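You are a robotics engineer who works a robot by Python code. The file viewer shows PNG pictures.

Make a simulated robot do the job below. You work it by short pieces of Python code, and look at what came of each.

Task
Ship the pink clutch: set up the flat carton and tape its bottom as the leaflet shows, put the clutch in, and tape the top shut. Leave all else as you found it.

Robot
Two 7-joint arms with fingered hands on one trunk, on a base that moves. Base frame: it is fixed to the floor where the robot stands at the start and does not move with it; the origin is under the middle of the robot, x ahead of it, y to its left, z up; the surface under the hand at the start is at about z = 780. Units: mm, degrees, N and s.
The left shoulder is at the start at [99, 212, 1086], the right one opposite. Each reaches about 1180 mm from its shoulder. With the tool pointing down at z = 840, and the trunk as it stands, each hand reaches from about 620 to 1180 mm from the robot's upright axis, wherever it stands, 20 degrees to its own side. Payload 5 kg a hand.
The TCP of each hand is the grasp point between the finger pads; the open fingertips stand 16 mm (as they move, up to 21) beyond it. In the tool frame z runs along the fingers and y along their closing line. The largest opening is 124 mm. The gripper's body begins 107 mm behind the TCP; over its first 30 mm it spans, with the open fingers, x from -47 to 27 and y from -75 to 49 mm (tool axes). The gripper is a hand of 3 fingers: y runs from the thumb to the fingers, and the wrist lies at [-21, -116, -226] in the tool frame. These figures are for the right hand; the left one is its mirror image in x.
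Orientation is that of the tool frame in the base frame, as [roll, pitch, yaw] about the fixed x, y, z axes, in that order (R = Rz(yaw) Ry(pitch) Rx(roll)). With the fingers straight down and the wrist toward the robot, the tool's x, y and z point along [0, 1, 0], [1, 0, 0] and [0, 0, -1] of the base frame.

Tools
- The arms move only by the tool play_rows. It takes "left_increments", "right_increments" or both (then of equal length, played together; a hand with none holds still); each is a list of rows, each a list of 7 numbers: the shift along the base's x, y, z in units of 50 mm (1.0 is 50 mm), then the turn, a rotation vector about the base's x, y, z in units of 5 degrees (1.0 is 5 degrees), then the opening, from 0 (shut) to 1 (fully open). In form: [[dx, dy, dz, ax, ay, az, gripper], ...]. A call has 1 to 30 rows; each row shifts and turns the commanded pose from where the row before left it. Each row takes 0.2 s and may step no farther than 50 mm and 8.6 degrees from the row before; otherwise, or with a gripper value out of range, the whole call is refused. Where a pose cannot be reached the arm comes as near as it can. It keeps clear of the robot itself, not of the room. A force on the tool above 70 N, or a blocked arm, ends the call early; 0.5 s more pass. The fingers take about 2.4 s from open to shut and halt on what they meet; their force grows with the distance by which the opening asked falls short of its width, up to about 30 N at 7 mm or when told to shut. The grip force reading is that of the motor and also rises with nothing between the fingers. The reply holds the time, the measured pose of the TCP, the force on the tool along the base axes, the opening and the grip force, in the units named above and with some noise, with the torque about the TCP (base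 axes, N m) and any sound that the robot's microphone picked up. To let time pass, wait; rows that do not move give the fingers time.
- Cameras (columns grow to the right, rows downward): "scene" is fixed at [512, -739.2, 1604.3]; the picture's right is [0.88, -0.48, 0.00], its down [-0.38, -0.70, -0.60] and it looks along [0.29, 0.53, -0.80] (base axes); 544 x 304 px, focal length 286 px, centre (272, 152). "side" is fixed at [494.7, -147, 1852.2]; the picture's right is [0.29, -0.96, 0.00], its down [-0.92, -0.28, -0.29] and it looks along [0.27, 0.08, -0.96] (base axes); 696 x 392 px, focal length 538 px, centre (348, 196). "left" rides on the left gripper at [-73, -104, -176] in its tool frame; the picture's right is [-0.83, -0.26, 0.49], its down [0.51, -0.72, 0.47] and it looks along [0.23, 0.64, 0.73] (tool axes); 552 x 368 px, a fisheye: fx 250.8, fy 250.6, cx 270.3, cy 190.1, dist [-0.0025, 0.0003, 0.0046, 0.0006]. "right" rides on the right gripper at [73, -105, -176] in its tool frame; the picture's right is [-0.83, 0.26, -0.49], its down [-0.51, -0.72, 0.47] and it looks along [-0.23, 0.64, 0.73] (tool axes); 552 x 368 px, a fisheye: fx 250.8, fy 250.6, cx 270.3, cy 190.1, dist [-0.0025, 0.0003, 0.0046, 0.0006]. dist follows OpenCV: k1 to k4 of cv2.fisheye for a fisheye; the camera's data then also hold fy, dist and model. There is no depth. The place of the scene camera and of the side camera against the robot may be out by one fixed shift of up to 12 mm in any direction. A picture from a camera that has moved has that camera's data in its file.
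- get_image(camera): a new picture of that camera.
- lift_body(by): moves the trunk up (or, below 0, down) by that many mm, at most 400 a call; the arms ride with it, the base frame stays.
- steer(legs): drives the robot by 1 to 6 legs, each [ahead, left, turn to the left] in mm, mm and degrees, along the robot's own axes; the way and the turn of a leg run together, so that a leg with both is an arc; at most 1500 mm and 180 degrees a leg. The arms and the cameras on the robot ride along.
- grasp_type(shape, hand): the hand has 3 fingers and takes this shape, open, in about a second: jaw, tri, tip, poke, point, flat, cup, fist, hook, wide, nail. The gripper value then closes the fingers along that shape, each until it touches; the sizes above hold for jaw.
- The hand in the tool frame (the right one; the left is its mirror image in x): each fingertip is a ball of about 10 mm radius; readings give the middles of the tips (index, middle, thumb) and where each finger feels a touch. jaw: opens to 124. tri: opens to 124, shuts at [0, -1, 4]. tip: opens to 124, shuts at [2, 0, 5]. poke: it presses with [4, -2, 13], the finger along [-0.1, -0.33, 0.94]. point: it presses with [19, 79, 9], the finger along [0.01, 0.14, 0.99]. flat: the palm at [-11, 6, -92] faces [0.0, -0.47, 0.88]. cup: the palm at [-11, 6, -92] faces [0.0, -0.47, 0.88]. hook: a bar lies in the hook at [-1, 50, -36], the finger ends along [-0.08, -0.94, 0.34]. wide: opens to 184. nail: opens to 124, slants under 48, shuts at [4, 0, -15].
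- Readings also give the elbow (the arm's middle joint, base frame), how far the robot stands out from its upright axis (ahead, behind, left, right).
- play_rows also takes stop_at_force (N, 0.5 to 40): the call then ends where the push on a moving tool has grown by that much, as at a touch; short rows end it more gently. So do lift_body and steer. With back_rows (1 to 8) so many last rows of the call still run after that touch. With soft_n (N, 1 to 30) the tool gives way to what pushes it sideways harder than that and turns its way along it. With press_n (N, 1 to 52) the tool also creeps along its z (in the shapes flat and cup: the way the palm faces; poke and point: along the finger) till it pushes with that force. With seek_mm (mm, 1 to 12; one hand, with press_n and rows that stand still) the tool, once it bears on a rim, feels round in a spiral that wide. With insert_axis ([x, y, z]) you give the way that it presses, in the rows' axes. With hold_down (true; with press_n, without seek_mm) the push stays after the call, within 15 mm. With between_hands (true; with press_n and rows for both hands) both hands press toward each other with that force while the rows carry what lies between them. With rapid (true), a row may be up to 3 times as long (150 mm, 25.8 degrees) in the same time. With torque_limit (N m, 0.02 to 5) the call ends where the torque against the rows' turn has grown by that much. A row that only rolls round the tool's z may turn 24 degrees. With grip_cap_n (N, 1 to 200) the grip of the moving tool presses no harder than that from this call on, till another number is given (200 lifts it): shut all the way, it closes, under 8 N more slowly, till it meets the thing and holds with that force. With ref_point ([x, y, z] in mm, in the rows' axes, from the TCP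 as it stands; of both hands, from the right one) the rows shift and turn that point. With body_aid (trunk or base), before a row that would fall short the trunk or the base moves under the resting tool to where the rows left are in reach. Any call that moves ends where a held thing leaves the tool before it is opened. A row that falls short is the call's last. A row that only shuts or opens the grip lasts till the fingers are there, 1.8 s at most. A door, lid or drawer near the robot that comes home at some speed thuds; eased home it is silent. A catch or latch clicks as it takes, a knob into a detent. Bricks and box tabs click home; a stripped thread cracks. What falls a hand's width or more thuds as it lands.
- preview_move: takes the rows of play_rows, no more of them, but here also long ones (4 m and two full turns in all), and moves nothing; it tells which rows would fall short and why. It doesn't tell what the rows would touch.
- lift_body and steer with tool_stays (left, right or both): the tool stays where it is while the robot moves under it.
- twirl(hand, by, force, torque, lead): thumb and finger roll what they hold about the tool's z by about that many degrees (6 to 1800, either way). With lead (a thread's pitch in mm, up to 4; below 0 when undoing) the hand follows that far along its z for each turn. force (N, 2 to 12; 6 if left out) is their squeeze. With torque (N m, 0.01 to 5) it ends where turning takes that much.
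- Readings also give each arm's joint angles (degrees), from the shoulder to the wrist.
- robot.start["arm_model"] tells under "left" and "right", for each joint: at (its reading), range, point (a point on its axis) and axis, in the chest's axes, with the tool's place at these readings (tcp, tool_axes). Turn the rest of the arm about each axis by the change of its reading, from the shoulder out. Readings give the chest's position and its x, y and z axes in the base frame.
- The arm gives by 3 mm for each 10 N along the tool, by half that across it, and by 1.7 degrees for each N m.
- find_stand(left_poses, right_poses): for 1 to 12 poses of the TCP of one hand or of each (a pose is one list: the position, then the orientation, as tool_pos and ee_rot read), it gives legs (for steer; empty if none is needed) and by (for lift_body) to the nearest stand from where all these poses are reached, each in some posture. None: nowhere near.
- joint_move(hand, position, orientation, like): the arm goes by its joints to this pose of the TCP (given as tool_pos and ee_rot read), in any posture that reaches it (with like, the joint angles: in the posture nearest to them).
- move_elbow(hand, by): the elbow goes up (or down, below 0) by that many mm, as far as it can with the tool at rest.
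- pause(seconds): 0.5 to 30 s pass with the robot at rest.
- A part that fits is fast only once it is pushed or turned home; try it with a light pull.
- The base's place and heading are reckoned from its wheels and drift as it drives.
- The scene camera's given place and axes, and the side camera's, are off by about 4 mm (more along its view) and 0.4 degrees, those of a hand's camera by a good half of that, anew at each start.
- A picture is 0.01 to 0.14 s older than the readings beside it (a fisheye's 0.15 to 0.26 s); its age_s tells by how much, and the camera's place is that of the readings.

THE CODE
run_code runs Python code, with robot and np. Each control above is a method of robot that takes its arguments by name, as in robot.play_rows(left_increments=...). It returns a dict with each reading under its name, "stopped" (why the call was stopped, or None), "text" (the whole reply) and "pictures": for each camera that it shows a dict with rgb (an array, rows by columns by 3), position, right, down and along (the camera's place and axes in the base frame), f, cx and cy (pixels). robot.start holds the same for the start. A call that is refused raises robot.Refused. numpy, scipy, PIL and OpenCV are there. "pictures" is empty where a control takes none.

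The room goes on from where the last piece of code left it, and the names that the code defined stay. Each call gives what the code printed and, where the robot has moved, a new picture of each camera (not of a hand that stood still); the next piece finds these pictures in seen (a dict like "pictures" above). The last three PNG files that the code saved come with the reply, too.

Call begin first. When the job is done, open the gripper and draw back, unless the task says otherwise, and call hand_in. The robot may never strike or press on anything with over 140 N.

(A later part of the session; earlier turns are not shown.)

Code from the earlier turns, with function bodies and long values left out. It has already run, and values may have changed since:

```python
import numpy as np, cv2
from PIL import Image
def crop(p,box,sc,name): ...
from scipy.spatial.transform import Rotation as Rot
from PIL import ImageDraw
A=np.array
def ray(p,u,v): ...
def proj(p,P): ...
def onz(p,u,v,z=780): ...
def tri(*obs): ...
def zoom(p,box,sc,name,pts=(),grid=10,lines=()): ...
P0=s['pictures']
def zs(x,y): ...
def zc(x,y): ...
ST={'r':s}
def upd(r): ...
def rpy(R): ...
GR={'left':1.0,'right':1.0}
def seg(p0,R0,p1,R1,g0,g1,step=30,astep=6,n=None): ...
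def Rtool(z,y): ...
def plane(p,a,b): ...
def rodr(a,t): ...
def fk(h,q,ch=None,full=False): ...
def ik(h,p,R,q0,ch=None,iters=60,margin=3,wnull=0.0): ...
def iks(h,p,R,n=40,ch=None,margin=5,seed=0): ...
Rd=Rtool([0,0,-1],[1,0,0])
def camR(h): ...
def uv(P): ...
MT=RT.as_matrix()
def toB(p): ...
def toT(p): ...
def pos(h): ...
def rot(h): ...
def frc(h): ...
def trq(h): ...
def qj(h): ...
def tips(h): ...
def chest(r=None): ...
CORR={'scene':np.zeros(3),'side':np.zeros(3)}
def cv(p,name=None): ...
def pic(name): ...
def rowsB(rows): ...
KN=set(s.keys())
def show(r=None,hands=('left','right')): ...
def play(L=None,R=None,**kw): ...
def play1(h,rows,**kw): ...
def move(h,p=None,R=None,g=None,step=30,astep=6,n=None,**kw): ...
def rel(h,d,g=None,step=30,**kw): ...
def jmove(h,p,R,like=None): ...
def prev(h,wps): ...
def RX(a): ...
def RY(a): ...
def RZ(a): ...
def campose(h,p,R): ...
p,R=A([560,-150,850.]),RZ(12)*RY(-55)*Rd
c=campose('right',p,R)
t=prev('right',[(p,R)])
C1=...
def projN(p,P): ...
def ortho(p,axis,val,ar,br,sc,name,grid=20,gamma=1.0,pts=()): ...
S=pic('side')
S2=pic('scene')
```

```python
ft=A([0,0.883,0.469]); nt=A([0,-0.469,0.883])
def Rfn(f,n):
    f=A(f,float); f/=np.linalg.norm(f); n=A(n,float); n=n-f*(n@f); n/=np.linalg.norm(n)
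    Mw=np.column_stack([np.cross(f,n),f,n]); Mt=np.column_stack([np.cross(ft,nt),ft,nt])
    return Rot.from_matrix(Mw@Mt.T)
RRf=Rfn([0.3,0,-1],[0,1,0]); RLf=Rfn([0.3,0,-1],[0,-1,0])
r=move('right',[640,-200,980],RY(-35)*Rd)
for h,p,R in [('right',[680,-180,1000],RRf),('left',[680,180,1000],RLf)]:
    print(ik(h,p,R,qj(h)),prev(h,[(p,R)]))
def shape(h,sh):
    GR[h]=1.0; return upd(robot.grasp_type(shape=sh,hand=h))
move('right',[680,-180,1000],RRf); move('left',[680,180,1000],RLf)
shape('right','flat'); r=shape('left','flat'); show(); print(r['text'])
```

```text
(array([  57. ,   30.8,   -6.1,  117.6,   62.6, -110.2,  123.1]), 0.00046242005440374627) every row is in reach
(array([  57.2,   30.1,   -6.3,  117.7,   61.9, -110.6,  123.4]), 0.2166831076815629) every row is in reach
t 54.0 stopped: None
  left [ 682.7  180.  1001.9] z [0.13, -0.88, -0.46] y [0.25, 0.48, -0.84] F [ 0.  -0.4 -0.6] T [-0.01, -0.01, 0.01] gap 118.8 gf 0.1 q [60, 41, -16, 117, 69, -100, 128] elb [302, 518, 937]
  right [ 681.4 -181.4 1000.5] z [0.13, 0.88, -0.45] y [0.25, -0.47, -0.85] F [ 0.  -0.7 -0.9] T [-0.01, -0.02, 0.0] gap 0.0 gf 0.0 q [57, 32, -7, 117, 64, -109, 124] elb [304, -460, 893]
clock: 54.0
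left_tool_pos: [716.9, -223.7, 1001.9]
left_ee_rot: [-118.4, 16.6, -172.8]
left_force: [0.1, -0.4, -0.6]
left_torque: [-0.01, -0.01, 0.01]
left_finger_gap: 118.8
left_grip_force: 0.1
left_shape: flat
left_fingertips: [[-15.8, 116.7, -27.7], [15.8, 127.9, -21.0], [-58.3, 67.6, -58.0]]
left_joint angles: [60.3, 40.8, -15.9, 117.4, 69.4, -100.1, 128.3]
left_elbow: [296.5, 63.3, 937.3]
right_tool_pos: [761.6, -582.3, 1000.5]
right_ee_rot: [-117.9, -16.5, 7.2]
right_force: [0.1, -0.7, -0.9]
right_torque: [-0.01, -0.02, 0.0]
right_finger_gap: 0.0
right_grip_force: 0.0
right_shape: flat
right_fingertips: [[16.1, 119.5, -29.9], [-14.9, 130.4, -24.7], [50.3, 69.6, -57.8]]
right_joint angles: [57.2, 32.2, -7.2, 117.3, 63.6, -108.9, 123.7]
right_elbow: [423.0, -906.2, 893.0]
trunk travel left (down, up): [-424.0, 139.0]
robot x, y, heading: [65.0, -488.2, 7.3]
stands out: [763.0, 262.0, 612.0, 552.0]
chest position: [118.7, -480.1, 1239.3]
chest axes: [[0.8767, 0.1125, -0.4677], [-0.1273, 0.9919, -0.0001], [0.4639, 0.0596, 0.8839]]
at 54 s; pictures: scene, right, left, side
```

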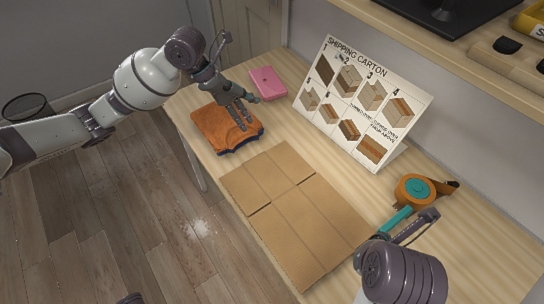

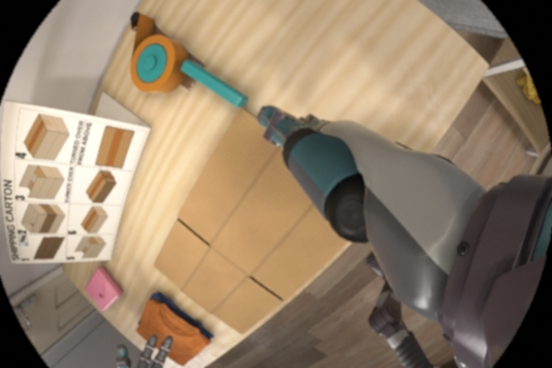

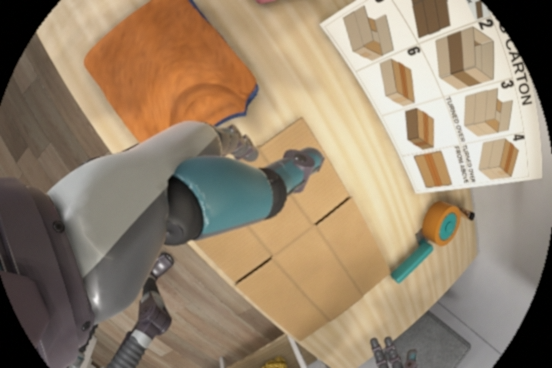

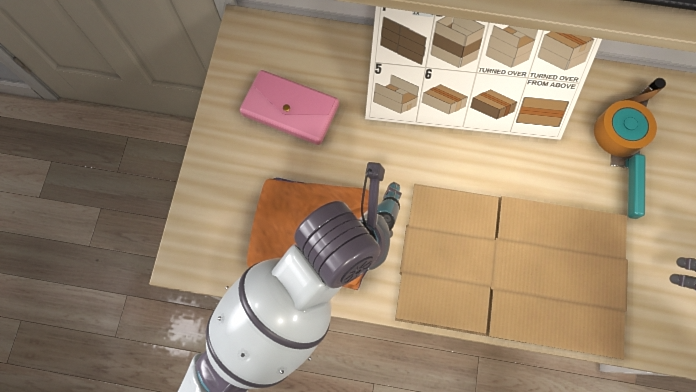

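```python
def tipT(h,i=1): return A(ST['r'][h+'_fingertips'][i],float)
def tip_to(h,P,R=None,i=1,**kw):
    R=rot(h) if R is None else R
    return move(h,A(P,float)-R.apply(tipT(h,i)),R,**kw)
def hold(h,n=3): 
    return play1(h,[[0,0,0,0,0,0,GR[h]]]*n)
tip_to('right',[700,-290,900],RRf); tip_to('right',[700,-290,812],RRf); show(hands=['right']); print(tips('right'))
r=rel('right',[0,0,-35],step=2,stop_at_force=2); show(hands=['right']); print(tips('right'))
```

```text
t 57.2 stopped: None
  right [ 685.  -208.2  914.6] z [0.13, 0.88, -0.45] y [0.26, -0.47, -0.84] F [0.4 0.1 0.2] T [0.01, -0.0, 0.02] gap 0.0 gf 0.0 q [50, 41, -13, 114, 66, -93, 119] elb [249, -518, 905]
[[ 727.4 -290.7  832. ]
 [ 701.3 -291.5  811.5]
 [ 744.3 -291.1  897.3]]
t 60.2 stopped: stopped in row 13 (right hand): the force on the tool changed by as much as was asked; the commanded pose now lies on the row's line, as far along as the tool got
  right [ 685.9 -206.8  896.4] z [0.13, 0.88, -0.45] y [0.26, -0.47, -0.84] F [ 0.2 -0.1  0.5] T [-0.02, 0.0, 0.01] gap 0.0 gf 0.0 q [49, 41, -13, 114, 64, -92, 118] elb [239, -514, 900]
    stopped in row 13 (right hand) : the force on the tool changed by as much as was asked; the commanded pose now lies on the row's line, as far along as the tool got
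[[ 728.5 -289.7  814.2]
 [ 702.4 -290.5  793.6]
 [ 745.2 -289.8  879.5]]
at 60 s; pictures: scene, right, left, side
```

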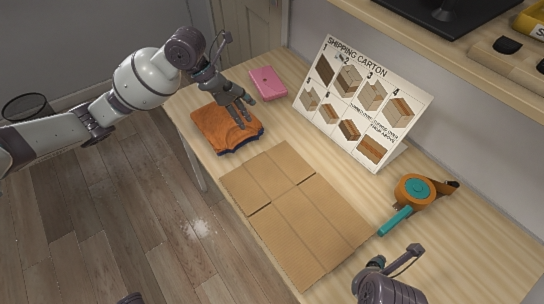

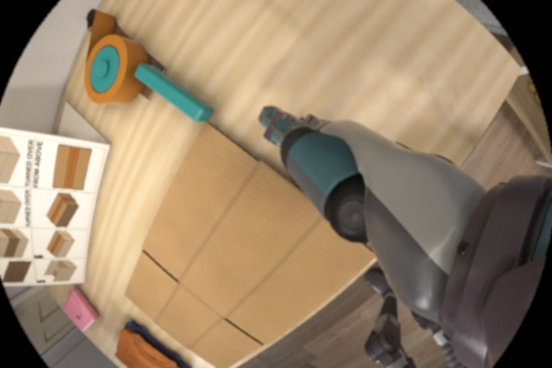

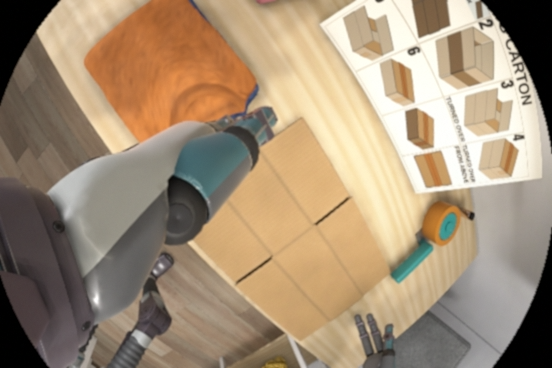

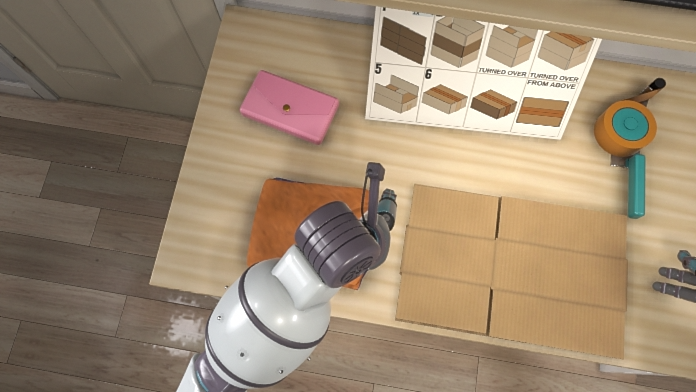

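```python
for i in range(4):
    play1('right',[[0,0,-1/50,0,0,0,1]]+[[0,0,0,0,0,0,1]]*3); print(tips('right')[1],frc('right'),{k:v for k,v in ST['r'].items() if k not in KN})
    if frc('right')[2]>5: break
S=pic('side'); S2=pic('scene'); Lc=pic('left'); Rc=pic('right')
zoom(S,(620,230,696,320),10,'a.png',pts=tips('right'))
zoom(S2,(200,70,290,150),10,'b.png',pts=tips('left'))
zoom(Lc,(330,290,420,368),10,'c.png',pts=tips('right'))
rel('right',[0,0,8])
```

```text
[ 702.  -290.7  793.2] [ 0.1 -1.   1.2] {'left_mean force': [0.26, -0.07, 0.27], 'right_mean force': [-0.32, -0.2, 2.18], 'right_touch': [None, [-21.1, 142.0, -22.6], None], "right joints allow a turn about the tool's z of": [70.0, -270.0]}
[ 701.2 -288.8  793.6] [0.9 0.6 2.5] {'left_mean force': [-0.23, -0.16, -0.02], 'right_mean force': [0.12, -0.12, 2.79], 'right_touch': [None, [-21.0, 141.4, -21.6], None], "right joints allow a turn about the tool's z of": [70.0, -270.0]}
[ 700.2 -288.2  790.8] [ 1.1 -1.7  2.9] {'left_mean force': [0.15, -0.01, -0.05], 'right_mean force': [0.18, -0.07, 5.0], 'right_touch': [None, [-21.3, 141.0, -20.2], None], "right joints allow a turn about the tool's z of": [70.0, -270.0]}
[ 700.6 -290.7  791.3] [-1.1  2.4  7.7] {'left_mean force': [-0.16, 0.08, -0.16], 'right_mean force': [-0.77, 1.86, 8.31], 'right_touch': [None, [-20.6, 140.5, -21.2], None], "right joints allow a turn about the tool's z of": [70.0, -270.0]}
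at 66 s; pictures: scene, right, side, a.png, b.png, c.png
```

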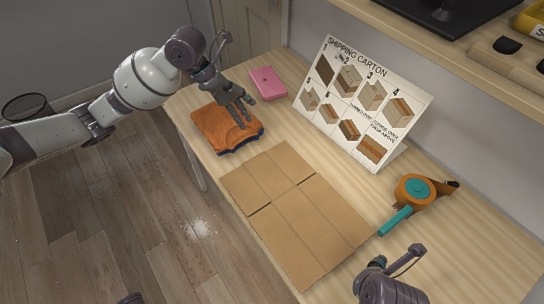

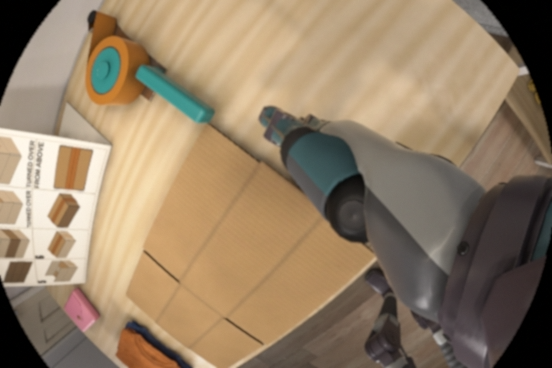

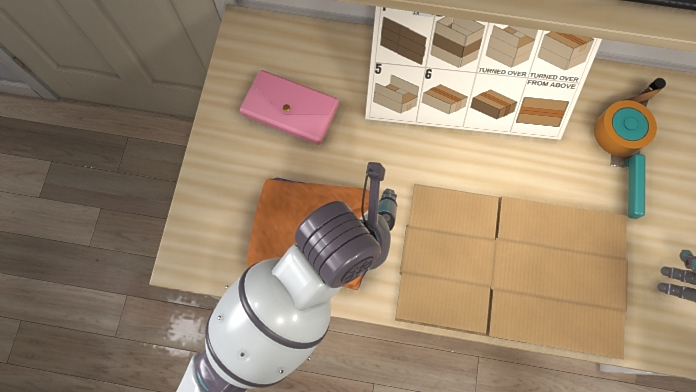

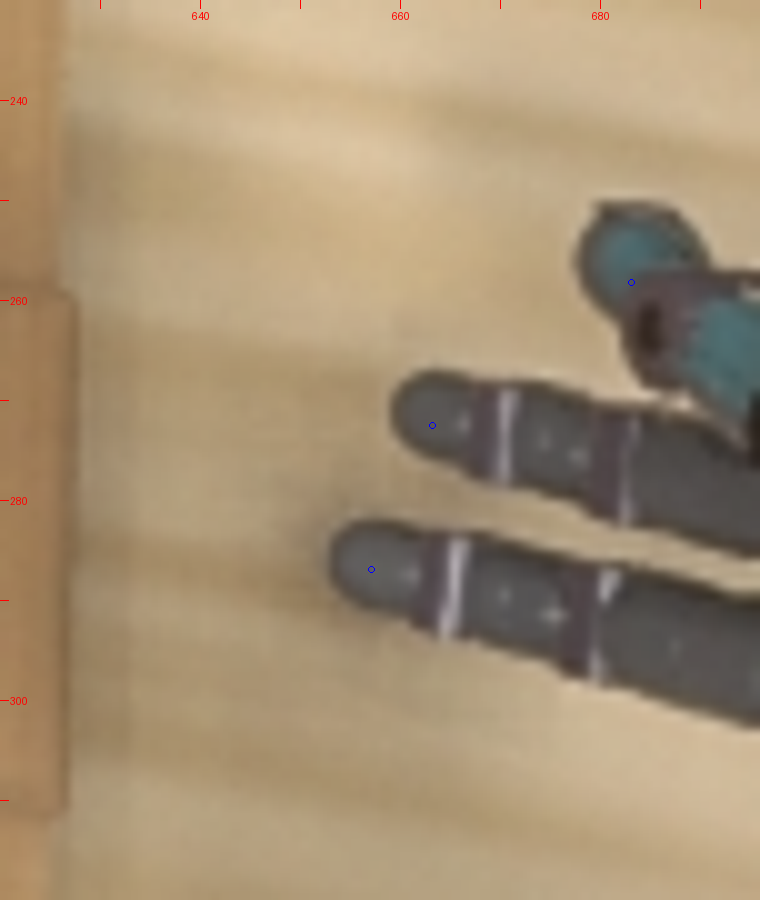

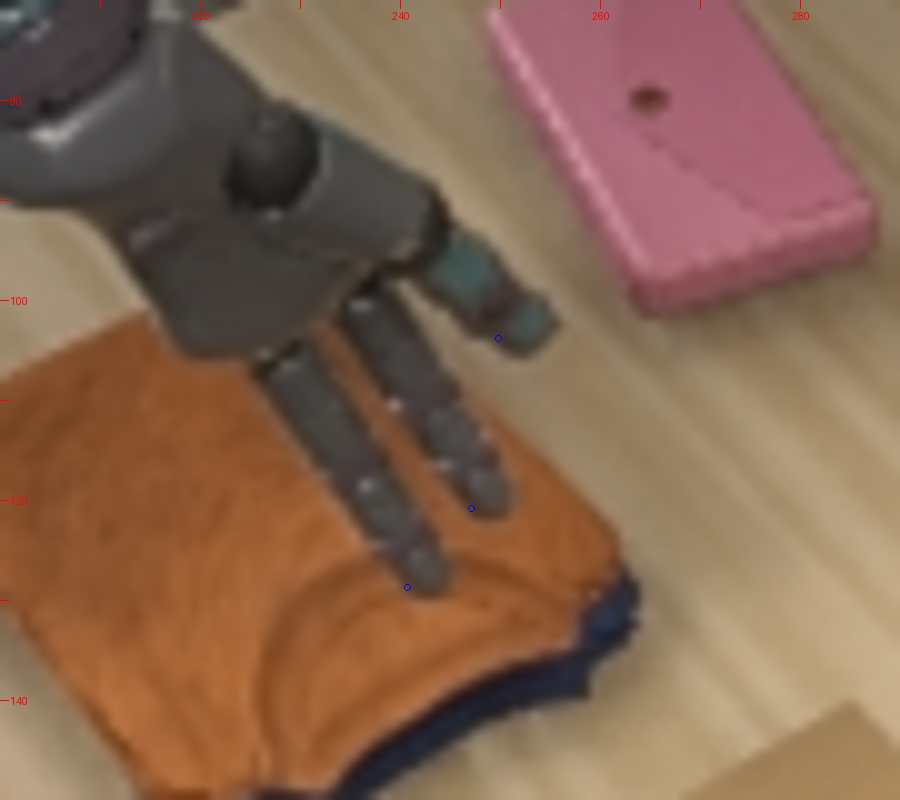

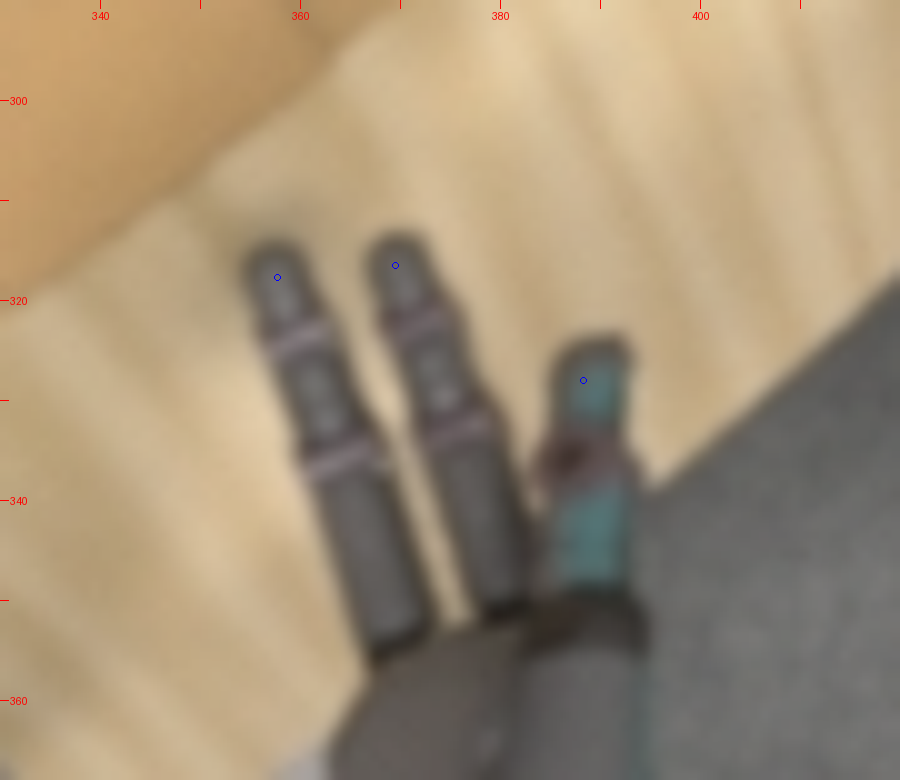

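```python
CORR['scene']=A([-10.,0,0]); CORR['side']=A([-1.5,0,0])
TM={'right':A([-15.6,129.3,-22.8]),'left':A([15.6,129.3,-22.8])}
def mid(h): return pos(h)+rot(h).apply(TM[h])
def mid_to(h,P,R=None,**kw):
    R=rot(h) if R is None else R
    return move(h,A(P,float)-R.apply(TM[h]),R,**kw)
def mf(h):
    r=ST['r']; return MT.T@A(r.get(h+'_mean force',r[h+'_force']))
def both(pL=None,pR=None,RL=None,RR=None,gL=None,gR=None,step=20,astep=5,still=0,n=None,**kw):
    a={}
    for h,p,R,g in(('left',pL,RL,gL),('right',pR,RR,gR)):
        a[h]=(pos(h),rot(h),pos(h) if p is None else p,rot(h) if R is None else R,GR[h],GR[h] if g is None else g)
    n=n or max(len(seg(*a[h],step,astep)) for h in a)
    rows={h:seg(*a[h],n=n)+[[0,0,0,0,0,0,a[h][5]]]*still for h in a}
    return play(rows['left'],rows['right'],**kw)
def drel(dL=(0,0,0),dR=(0,0,0),n=1,still=3,**kw):
    L=[list(A(dL,float)/50/n)+[0,0,0,GR['left']]]*n+[[0,0,0,0,0,0,GR['left']]]*still
    R=[list(A(dR,float)/50/n)+[0,0,0,GR['right']]]*n+[[0,0,0,0,0,0,GR['right']]]*still
    return play(L,R,**kw)
def st():
    r=ST['r']
    print('L',mid('left'),mf('left'),r.get('left_touch'),'| R',mid('right'),mf('right'),r.get('right_touch'),r['stopped'] or '')
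def sidepic(name='a.png',z=790,vr=(-420,330),ur=(480,920),sc=1.6,cam='side',pts=()):
    p=pic(cam); ortho(p,'z',z,vr,ur,sc,name,pts=pts); return p
mid_to('right',[694,-255,797],RRf)
mid_to('left',[694,228,850],RLf); mid_to('left',[694,228,803],RLf,step=15,stop_at_force=4); 
drel(); st()
r=rel('left',[0,0,-15],step=2,stop_at_force=2); drel(); st(); show()
sidepic()
```

```text
L [693.9 228.7 804.9] [0.1 0.1 0.2] None | R [ 692.4 -253.4  797.1] [-0.   0.  -0.1] None 
L [695.2 230.1 792.1] [0.  0.1 0.4] [None, [21.7, 141.8, -22.4], None] | R [ 692.4 -253.4  797.2] [-0.   0.3  0.2] None 
t 73.5 stopped: None
  left [679.8 148.8 895.2] z [0.13, -0.88, -0.45] y [0.26, 0.47, -0.84] F [ 0.7 -0.1  0.1] T [0.02, -0.01, 0.02] gap 0.0 gf 0.1 q [52, 39, -20, 116, 61, -91, 125] elb [261, 506, 896]
  right [ 677.6 -172.8  900.9] z [0.13, 0.88, -0.45] y [0.25, -0.47, -0.85] F [ 0.3 -0.3  0.3] T [0.03, 0.01, -0.02] gap 0.0 gf 0.0 q [50, 39, -15, 116, 63, -93, 122] elb [252, -502, 891]
    left_mean force : [0.01, 0.15, 0.43]
    left_touch : [None, [21.7, 141.8, -22.4], None]
    right_mean force : [-0.07, 0.29, 0.23]
at 74 s; pictures: scene, right, left, side, a.png
```

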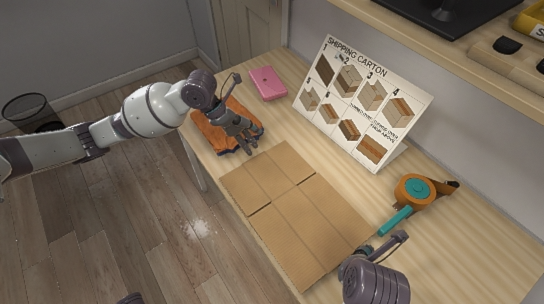

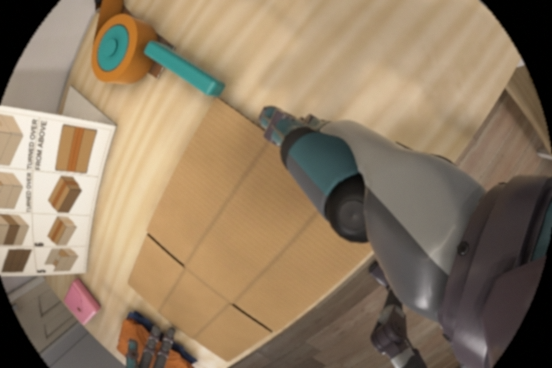

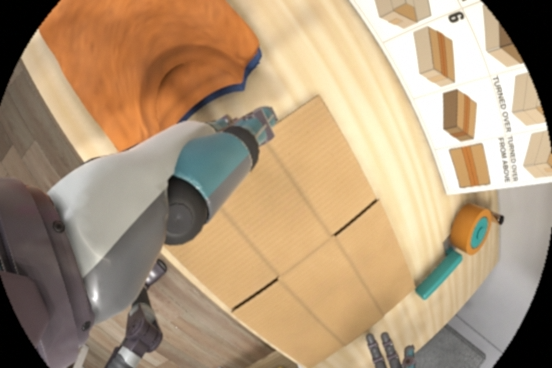

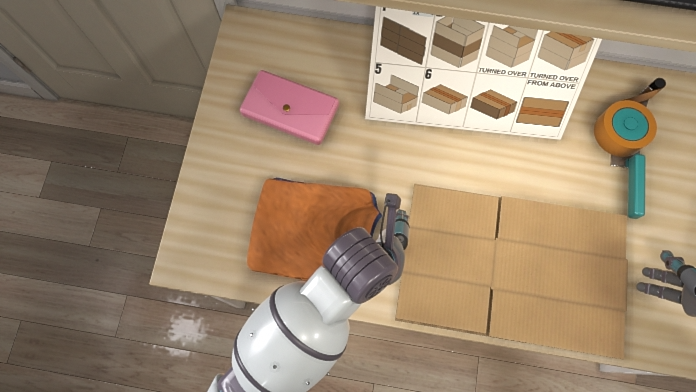

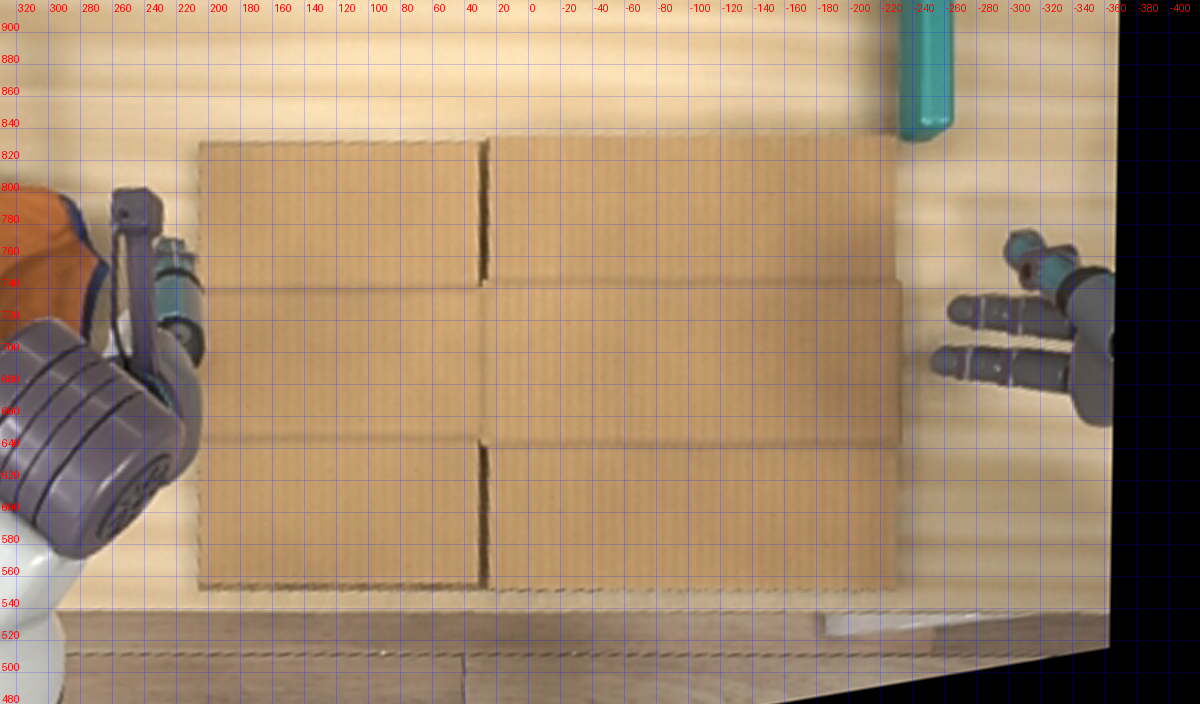

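```python
drel([0,0,0.5],[1.5,0,-4]); st()
drel([0,-10,0],[0,8,0],n=5); st()
for i in range(10):
    drel([0,-0.5,0],[0,1,0]); st()
    if mf('right')[1]<-4: break
```

```text
L [695.1 230.  792.2] [-0.2  0.3  0.1] [None, [21.4, 142.1, -21.7], None] | R [ 694.  -253.1  793.3] [ 0.   0.2 -0.2] None 
L [694.9 217.2 792.6] [ 0.1 -0.1 -0. ] None | R [ 693.5 -247.1  793.2] [-0.2 -0.1  0.1] None 
L [694.9 217.2 792.5] [ 0.  -0.2 -0.2] None | R [ 693.9 -244.9  793.1] [-0.3 -0.2  0.1] None 
L [694.9 217.2 792.6] [ 0.1  0.3 -0.1] None | R [ 694.7 -245.7  794.1] [-0.3  0.2  0.4] None 
L [695.7 216.3 792.9] [-0.1  0.2  0. ] None | R [ 695.5 -242.8  794.3] [-0.3 -0.2  0. ] None 
L [695.3 217.  792.9] [0.8 0.1 0.2] [None, [16.5, 132.2, -15.4], None] | R [ 695.8 -242.6  794.8] [-0.2  0.2 -0.2] None 
L [695.8 216.7 793.7] [-0.2 -0.2 -0.1] None | R [ 694.6 -240.1  793.2] [-0.2  0.  -0. ] None 
L [695.3 214.4 792.7] [-0.2  0.3  0.4] [None, [16.8, 132.4, -14.7], None] | R [ 694.  -240.3  794.4] [ 0.4  0.3 -0.2] None 
L [695.7 214.6 792.8] [0.1 0.5 0.3] [None, [16.4, 132.6, -16.0], None] | R [ 694.  -240.3  794.4] [ 0.1 -0.1  0.3] None 
L [696.  214.7 792.8] [0.1 0.6 0.9] [None, [17.1, 133.3, -15.5], None] | R [ 694.7 -239.2  794.1] [-0.4 -0.   0.2] None 
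L [696.  215.4 792.5] [-0.1  0.7  0.5] [None, [17.6, 132.6, -15.9], None] | R [ 694.3 -238.3  793.9] [-0.   0.1  0.1] None 
L [696.2 215.9 792.5] [-0.2  0.6  0.5] [None, [17.0, 133.3, -15.6], None] | R [ 695.3 -236.2  794.4] [ 0.  -0.5 -0. ] None
at 86 s; pictures: scene, right, left, side
```

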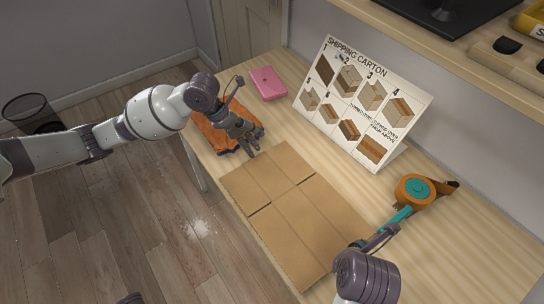

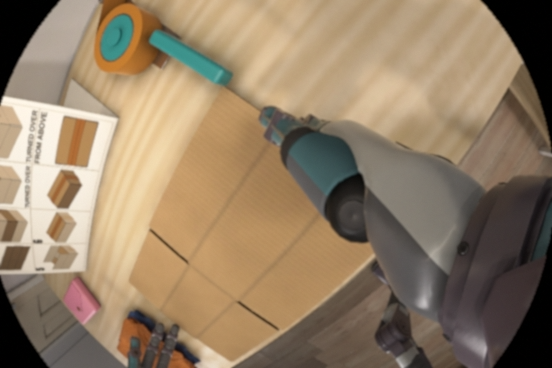

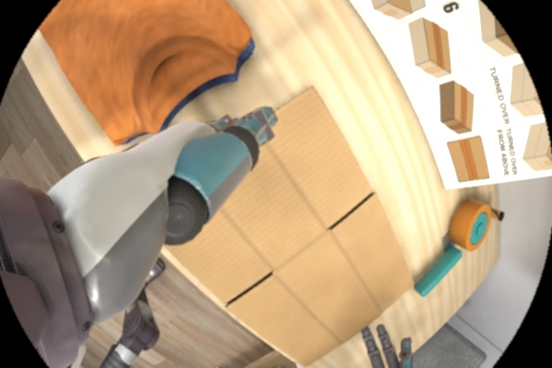

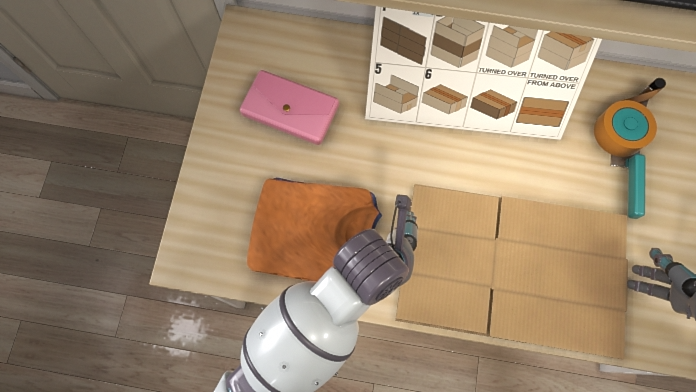

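```python
def fn(p): p=A(p,float); return A([p[0],p@ft,p@nt])
def st():
    r=ST['r']; o=[]
    for h in('left','right'):
        t=r.get(h+'_touch') or [None]*3
        o.append(f"{h[0].upper()} {mid(h)} F{mf(h)} tip{fn(r[h+'_fingertips'][1])} tch "+' '.join('-' if x is None else str(fn(x).round()) for x in t))
    print(' | '.join(o),r['stopped'] or '')
for i in range(10):
    drel([0,0,0],[0,1.2,0]); st()
    if mf('right')[1]<-4: break
```

```text
L [695.9 215.8 792.4] F[0.6 1.1 0.3] tip[ 14.4 104.2 -82.8] tch - [ 16. 111. -76.] - | R [ 694.9 -235.6  793. ] F[ 0.  -0.6  0.1] tip[-15.  104.7 -83.9] tch - [-15. 105. -75.] - 
L [695.7 215.7 792.3] F[-0.2  0.8  1. ] tip[ 14.9 105.  -84.9] tch - [ 16. 110. -78.] - | R [ 696.2 -235.4  794.1] F[-0.  -1.7 -0.1] tip[-14.4 104.1 -82.9] tch - [-15. 105. -74.] - 
L [695.2 215.  793. ] F[-0.1  2.   1.6] tip[ 13.8 104.6 -82.3] tch - [ 15. 110. -76.] - | R [ 694.5 -233.5  794.2] F[ 0.4 -1.9 -0.2] tip[-15.5 104.5 -82.8] tch - [-15. 105. -74.] - 
L [695.2 214.9 793.1] F[0.5 2.4 1.4] tip[ 14.4 105.  -82.6] tch - [ 17. 109. -78.] - | R [ 694.3 -233.3  794.3] F[-0.1 -2.6 -0. ] tip[-14.9 104.1 -82.9] tch - [-15. 105. -75.] - 
L [694.7 215.3 793.3] F[0.3 2.4 1.6] tip[ 15.  103.8 -83.4] tch - [ 17. 111. -78.] - | R [ 693.5 -232.3  793.8] F[-0.2 -3.1 -0.3] tip[-14.9 104.1 -82.9] tch - [-14. 105. -75.] - 
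L [693.5 216.3 794.7] F[0.1 3.  2.5] tip[ 14.8 104.7 -84.7] tch - [ 17. 110. -80.] - | R [ 693.3 -232.9  794.7] F[-0.2 -4.6  0.5] tip[-14.9 104.8 -79. ] tch - [-15. 106. -72.] -
at 93 s; pictures: scene, right, side
```

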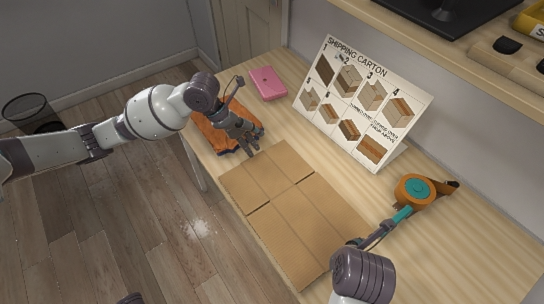

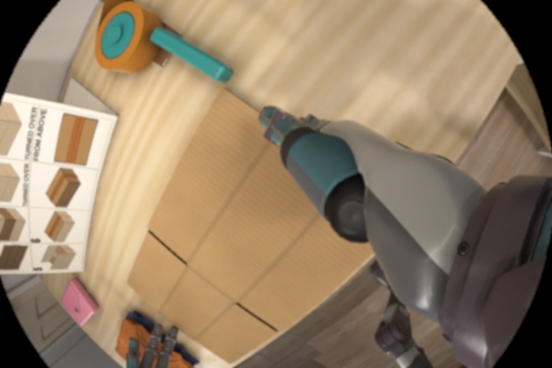

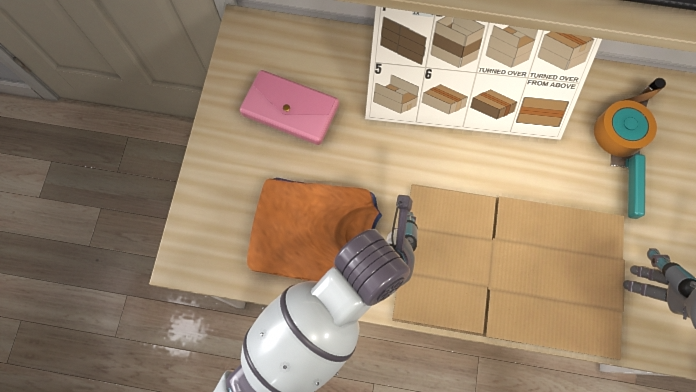

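```python
drel([0,0,-1.5],[0,-1,-0.5]); st()
drel([-26,0,0],[-26,0,0],n=8); st()
drel([0,-45,0],[0,-45,0],n=10); st()
sidepic()
```

```text
L [693.9 215.4 793.6] F[-0.1  2.3  2.6] tip[ 14.8 103.4 -81.3] tch - [ 18. 109. -76.] - | R [ 693.1 -232.4  794.2] F[-0.2 -2.3 -0.4] tip[-15.1 104.9 -84.1] tch - [-15. 105. -77.] - 
L [670.6 216.4 795.3] F[1.7 2.7 3.8] tip[ 15.  103.4 -80.2] tch - [ 18. 111. -78.] - | R [ 668.5 -231.6  794.2] F[-0.  -2.7  0.8] tip[-14.9 105.  -83. ] tch - [-15. 106. -76.] - 
L [670.  168.1 794.5] F[0.  1.2 5.8] tip[ 13.7 102.4 -84.5] tch - [ 17. 110. -85.] - | R [ 668.7 -274.7  792.6] F[0.2 0.1 0.1] tip[-14.9 105.  -83. ] tch - [-22. 115. -86.] -
at 101 s; pictures: scene, right, left, side, a.png
```

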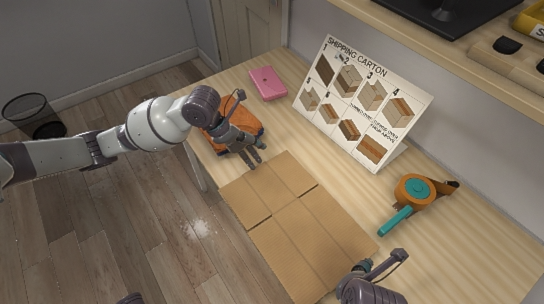

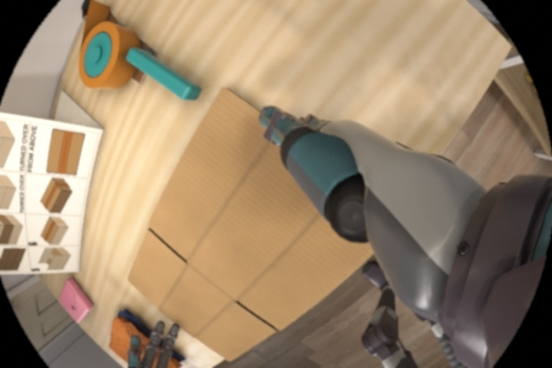

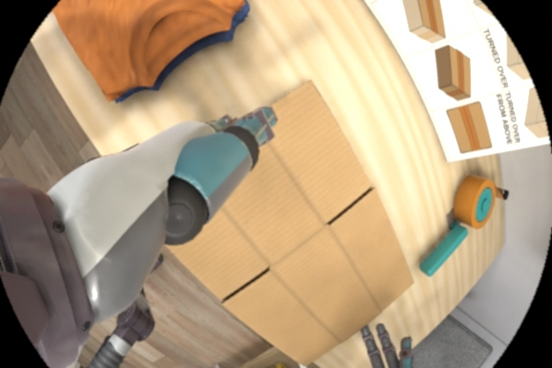

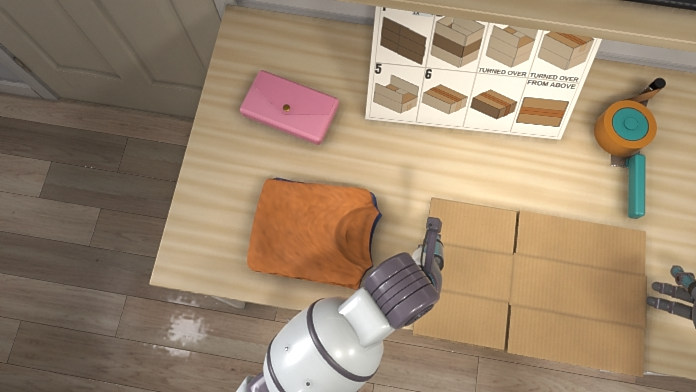

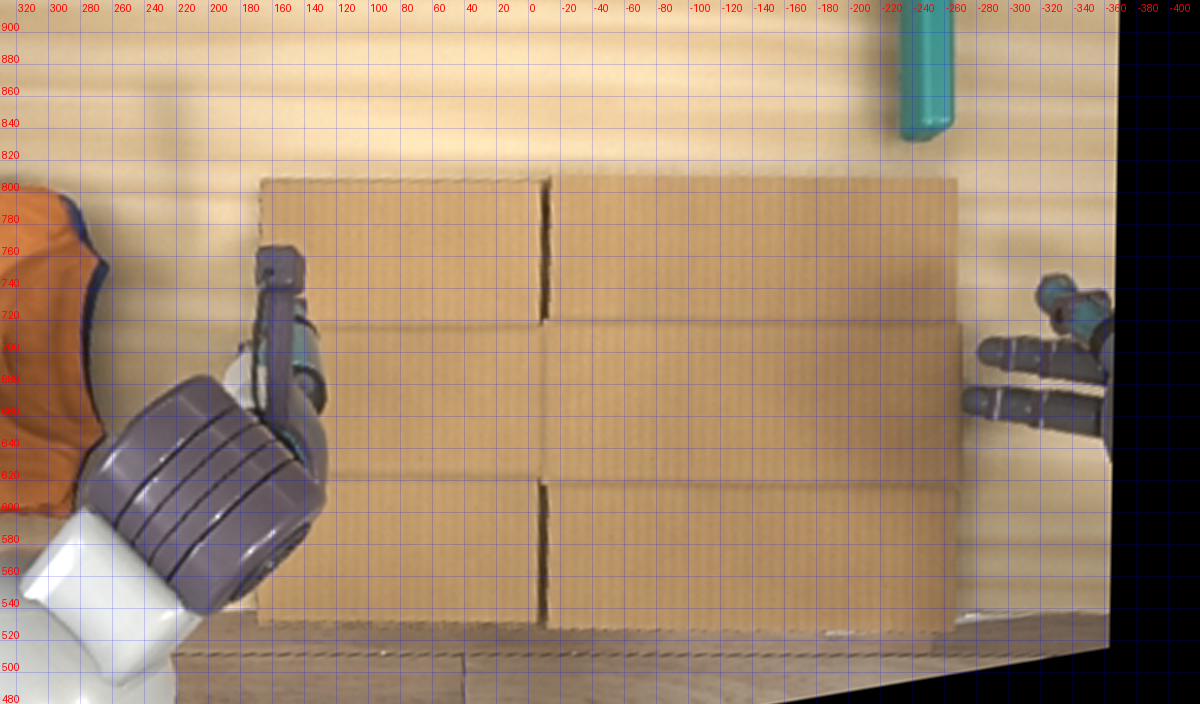

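```python
drel([0,0,8]); drel([0,16,0],n=2); drel([0,0,-7]); st()
for i in range(8):
    drel([0,0,-1.2]); 
    if mf('left')[2]>6: break
st()
drel(dR=[0,0,0.5])
for i in range(14):
    drel([0,0,0],[0,1.5,0]); st()
    if mf('right')[1]<-4: break
```

```text
L [669.6 184.7 792.1] F[0.1 0.4 1.2] tip[ 14.9 103.6 -82.4] tch - [ 20. 114. -84.] - | R [ 668.9 -274.7  792.7] F[-0.1 -0.2  0.6] tip[-15.2 104.4 -82.3] tch - [-20. 116. -86.] - 
L [669.4 185.5 792.7] F[-0.4 -2.3  7.8] tip[ 15.5 103.6 -82.3] tch - [ 21. 115. -85.] - | R [ 668.8 -274.9  792.8] F[0.2 0.  0.4] tip[-14.7 104.8 -82.1] tch - - - 
L [669.9 185.  793.1] F[ 0.  -2.3  8.2] tip[ 14.9 106.2 -84.5] tch - [ 21. 115. -89.] - | R [ 668.6 -273.6  792.5] F[-0.2  0.   0.1] tip[-15.4 104.8 -81.5] tch - - - 
L [669.8 185.4 792.2] F[-0.   0.7  5. ] tip[ 15.5 104.1 -86.6] tch - [ 21. 113. -89.] - | R [ 669.6 -270.7  793.8] F[-0.2 -0.1 -0.1] tip[-15.4 104.8 -81.5] tch - - - 
L [669.  186.8 793. ] F[-0.4  0.1  7. ] tip[ 15.2 104.1 -83. ] tch - [ 21. 114. -86.] - | R [ 669.  -269.1  793.3] F[-0.1 -0.   0.3] tip[-15.4 104.8 -81.5] tch - - - 
L [669.  186.7 793.1] F[-0.5  0.8  6.6] tip[ 14.4 104.8 -82.7] tch - [ 22. 115. -87.] - | R [ 668.9 -268.7  793.7] F[-0.2  0.1  0.2] tip[-15.4 104.8 -81.5] tch - - - 
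L [668.7 186.4 793.2] F[-0.1  0.7  6.8] tip[ 15.1 105.1 -83.3] tch - [ 20. 115. -86.] - | R [ 669.3 -267.2  793.1] F[-0.3 -0.5 -0.1] tip[-15.4 104.8 -81.5] tch - - - 
L [668.8 187.1 793.1] F[-0.6  0.6  6.7] tip[ 15.  104.6 -83.4] tch - [ 21. 114. -86.] - | R [ 670.5 -264.6  793.5] F[-0.3 -0.3  0. ] tip[-15.1 105.1 -82.8] tch - - - 
L [669.5 187.4 792.7] F[-0.4  1.1  6. ] tip[ 15.  104.6 -83.4] tch - [ 20. 115. -85.] - | R [ 668.8 -264.   793.8] F[ 0.1 -0.8  0.2] tip[-15.1 105.1 -82.8] tch - [-15. 105. -73.] - 
L [669.7 188.  792.7] F[-0.1  2.   5.9] tip[ 15.  104.6 -83.4] tch - [ 20. 113. -84.] - | R [ 670.2 -263.3  793.5] F[ 0.1 -1.2  0. ] tip[-15.1 105.1 -82.8] tch - [-15. 105. -75.] - 
L [669.5 187.8 792.8] F[-0.4  2.2  5.5] tip[ 15.  104.6 -83.4] tch - [ 19. 113. -83.] - | R [ 669.7 -261.4  795.4] F[-0.1 -2.   0.2] tip[-15.1 105.1 -82.8] tch - [-14. 105. -75.] - 
L [669.5 187.8 792.9] F[-0.3  1.3  6.6] tip[ 14.2 105.1 -84.6] tch - [ 20. 115. -86.] - | R [ 669.1 -261.3  793.4] F[ 0.1 -2.8  0.3] tip[-15.1 105.1 -82.8] tch - [-15. 105. -75.] - 
L [669.8 189.3 791.9] F[-0.2  3.2  5.5] tip[ 15.  105.  -82.7] tch - [ 18. 112. -80.] - | R [ 669.1 -260.4  793.4] F[-0.2 -2.6  0.1] tip[-15.1 105.1 -82.8] tch - [-15. 105. -75.] - 
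L [669.9 189.6 791.9] F[-0.1  3.3  5.9] tip[ 15.  105.  -82.7] tch - [ 18. 111. -80.] - | R [ 668.1 -259.   793.5] F[-0.  -3.5 -0.5] tip[-15.2 103.8 -84.1] tch - [-15. 105. -76.] - 
L [669.9 189.9 792. ] F[-0.1  4.2  5. ] tip[ 15.  105.  -82.7] tch - [ 18. 111. -79.] - | R [ 668.4 -258.4  793.6] F[-0.  -4.9 -0.7] tip[-14.8 104.7 -82.2] tch - [-15. 105. -76.] -
at 125 s; pictures: scene, right, left, side
```

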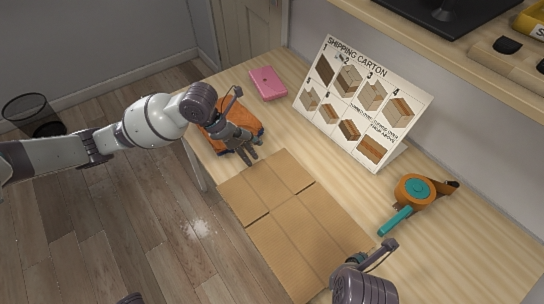

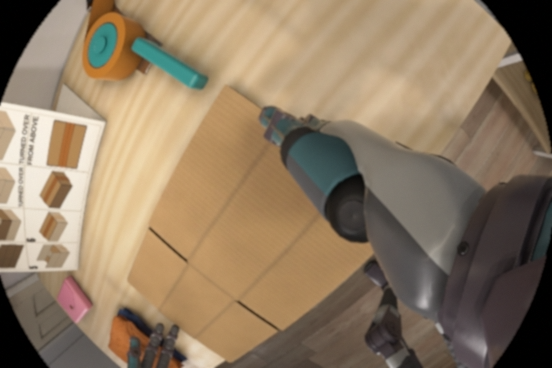

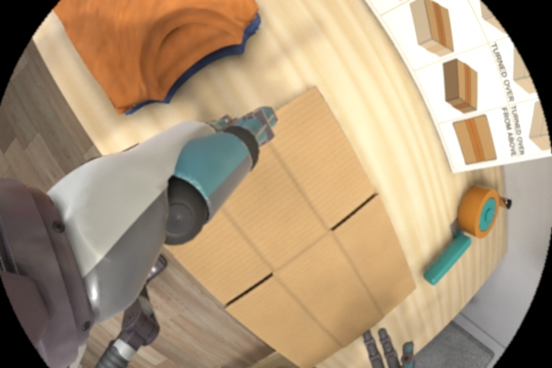

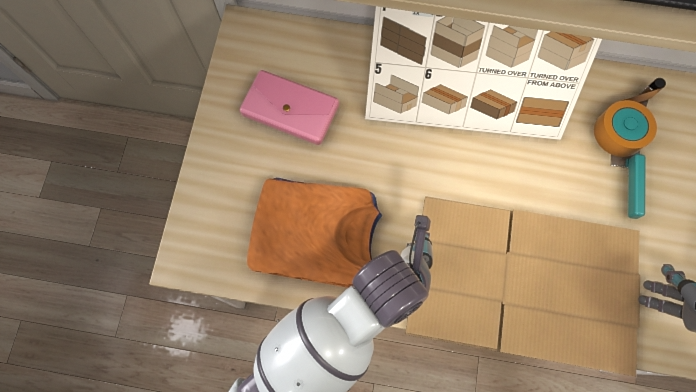

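```python
for i in range(6):
    drel([0,0,0],[0,1.0,5],n=2); st()
sidepic()
```

```text
L [669.8 190.1 791.9] F[-0.4  4.1  5.2] tip[ 15.  105.  -82.7] tch - [ 17. 110. -79.] - | R [ 668.4 -256.9  798.6] F[-0.1 -6.  -0.2] tip[-14.8 104.7 -82.2] tch - [-15. 105. -77.] - 
L [669.4 193.5 793.1] F[-0.2  5.7  5.6] tip[ 14.9 103.3 -77.7] tch - [ 17. 109. -73.] - | R [ 668.7 -257.8  804. ] F[ 0.2 -6.  -0.4] tip[-14.8 104.7 -82.2] tch - [-15. 105. -76.] - 
L [669.7 190.3 790.8] F[0.1 5.1 4.1] tip[ 14.9 103.9 -82.6] tch - [ 17. 109. -79.] - | R [ 668.8 -255.4  808.1] F[ 0.2 -6.3 -0.5] tip[-14.8 104.7 -82.2] tch - [-16. 104. -76.] - 
L [669.9 190.9 791. ] F[-0.   5.8  5.5] tip[ 14.9 103.9 -82.6] tch - [ 17. 110. -77.] - | R [ 667.7 -255.4  814.3] F[-0.1 -6.9 -0. ] tip[-14.8 104.7 -82.2] tch - [-15. 105. -75.] - 
L [670.  191.2 791.2] F[-0.5  6.   5.3] tip[ 14.9 103.9 -82.6] tch - [ 17. 109. -77.] - | R [ 668.1 -256.1  819.2] F[ 0.4 -6.9 -0.2] tip[-14.8 104.7 -82.2] tch - [-15. 105. -76.] - 
L [669.9 191.2 791.2] F[-0.2  6.3  5.3] tip[ 14.9 103.9 -82.6] tch - [ 17. 109. -78.] - | R [ 667.6 -255.3  824.5] F[-0.3 -7.3 -0. ] tip[-15.  103.1 -81. ] tch - [-15. 104. -74.] -
at 133 s; pictures: scene, right, side, a.png
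```

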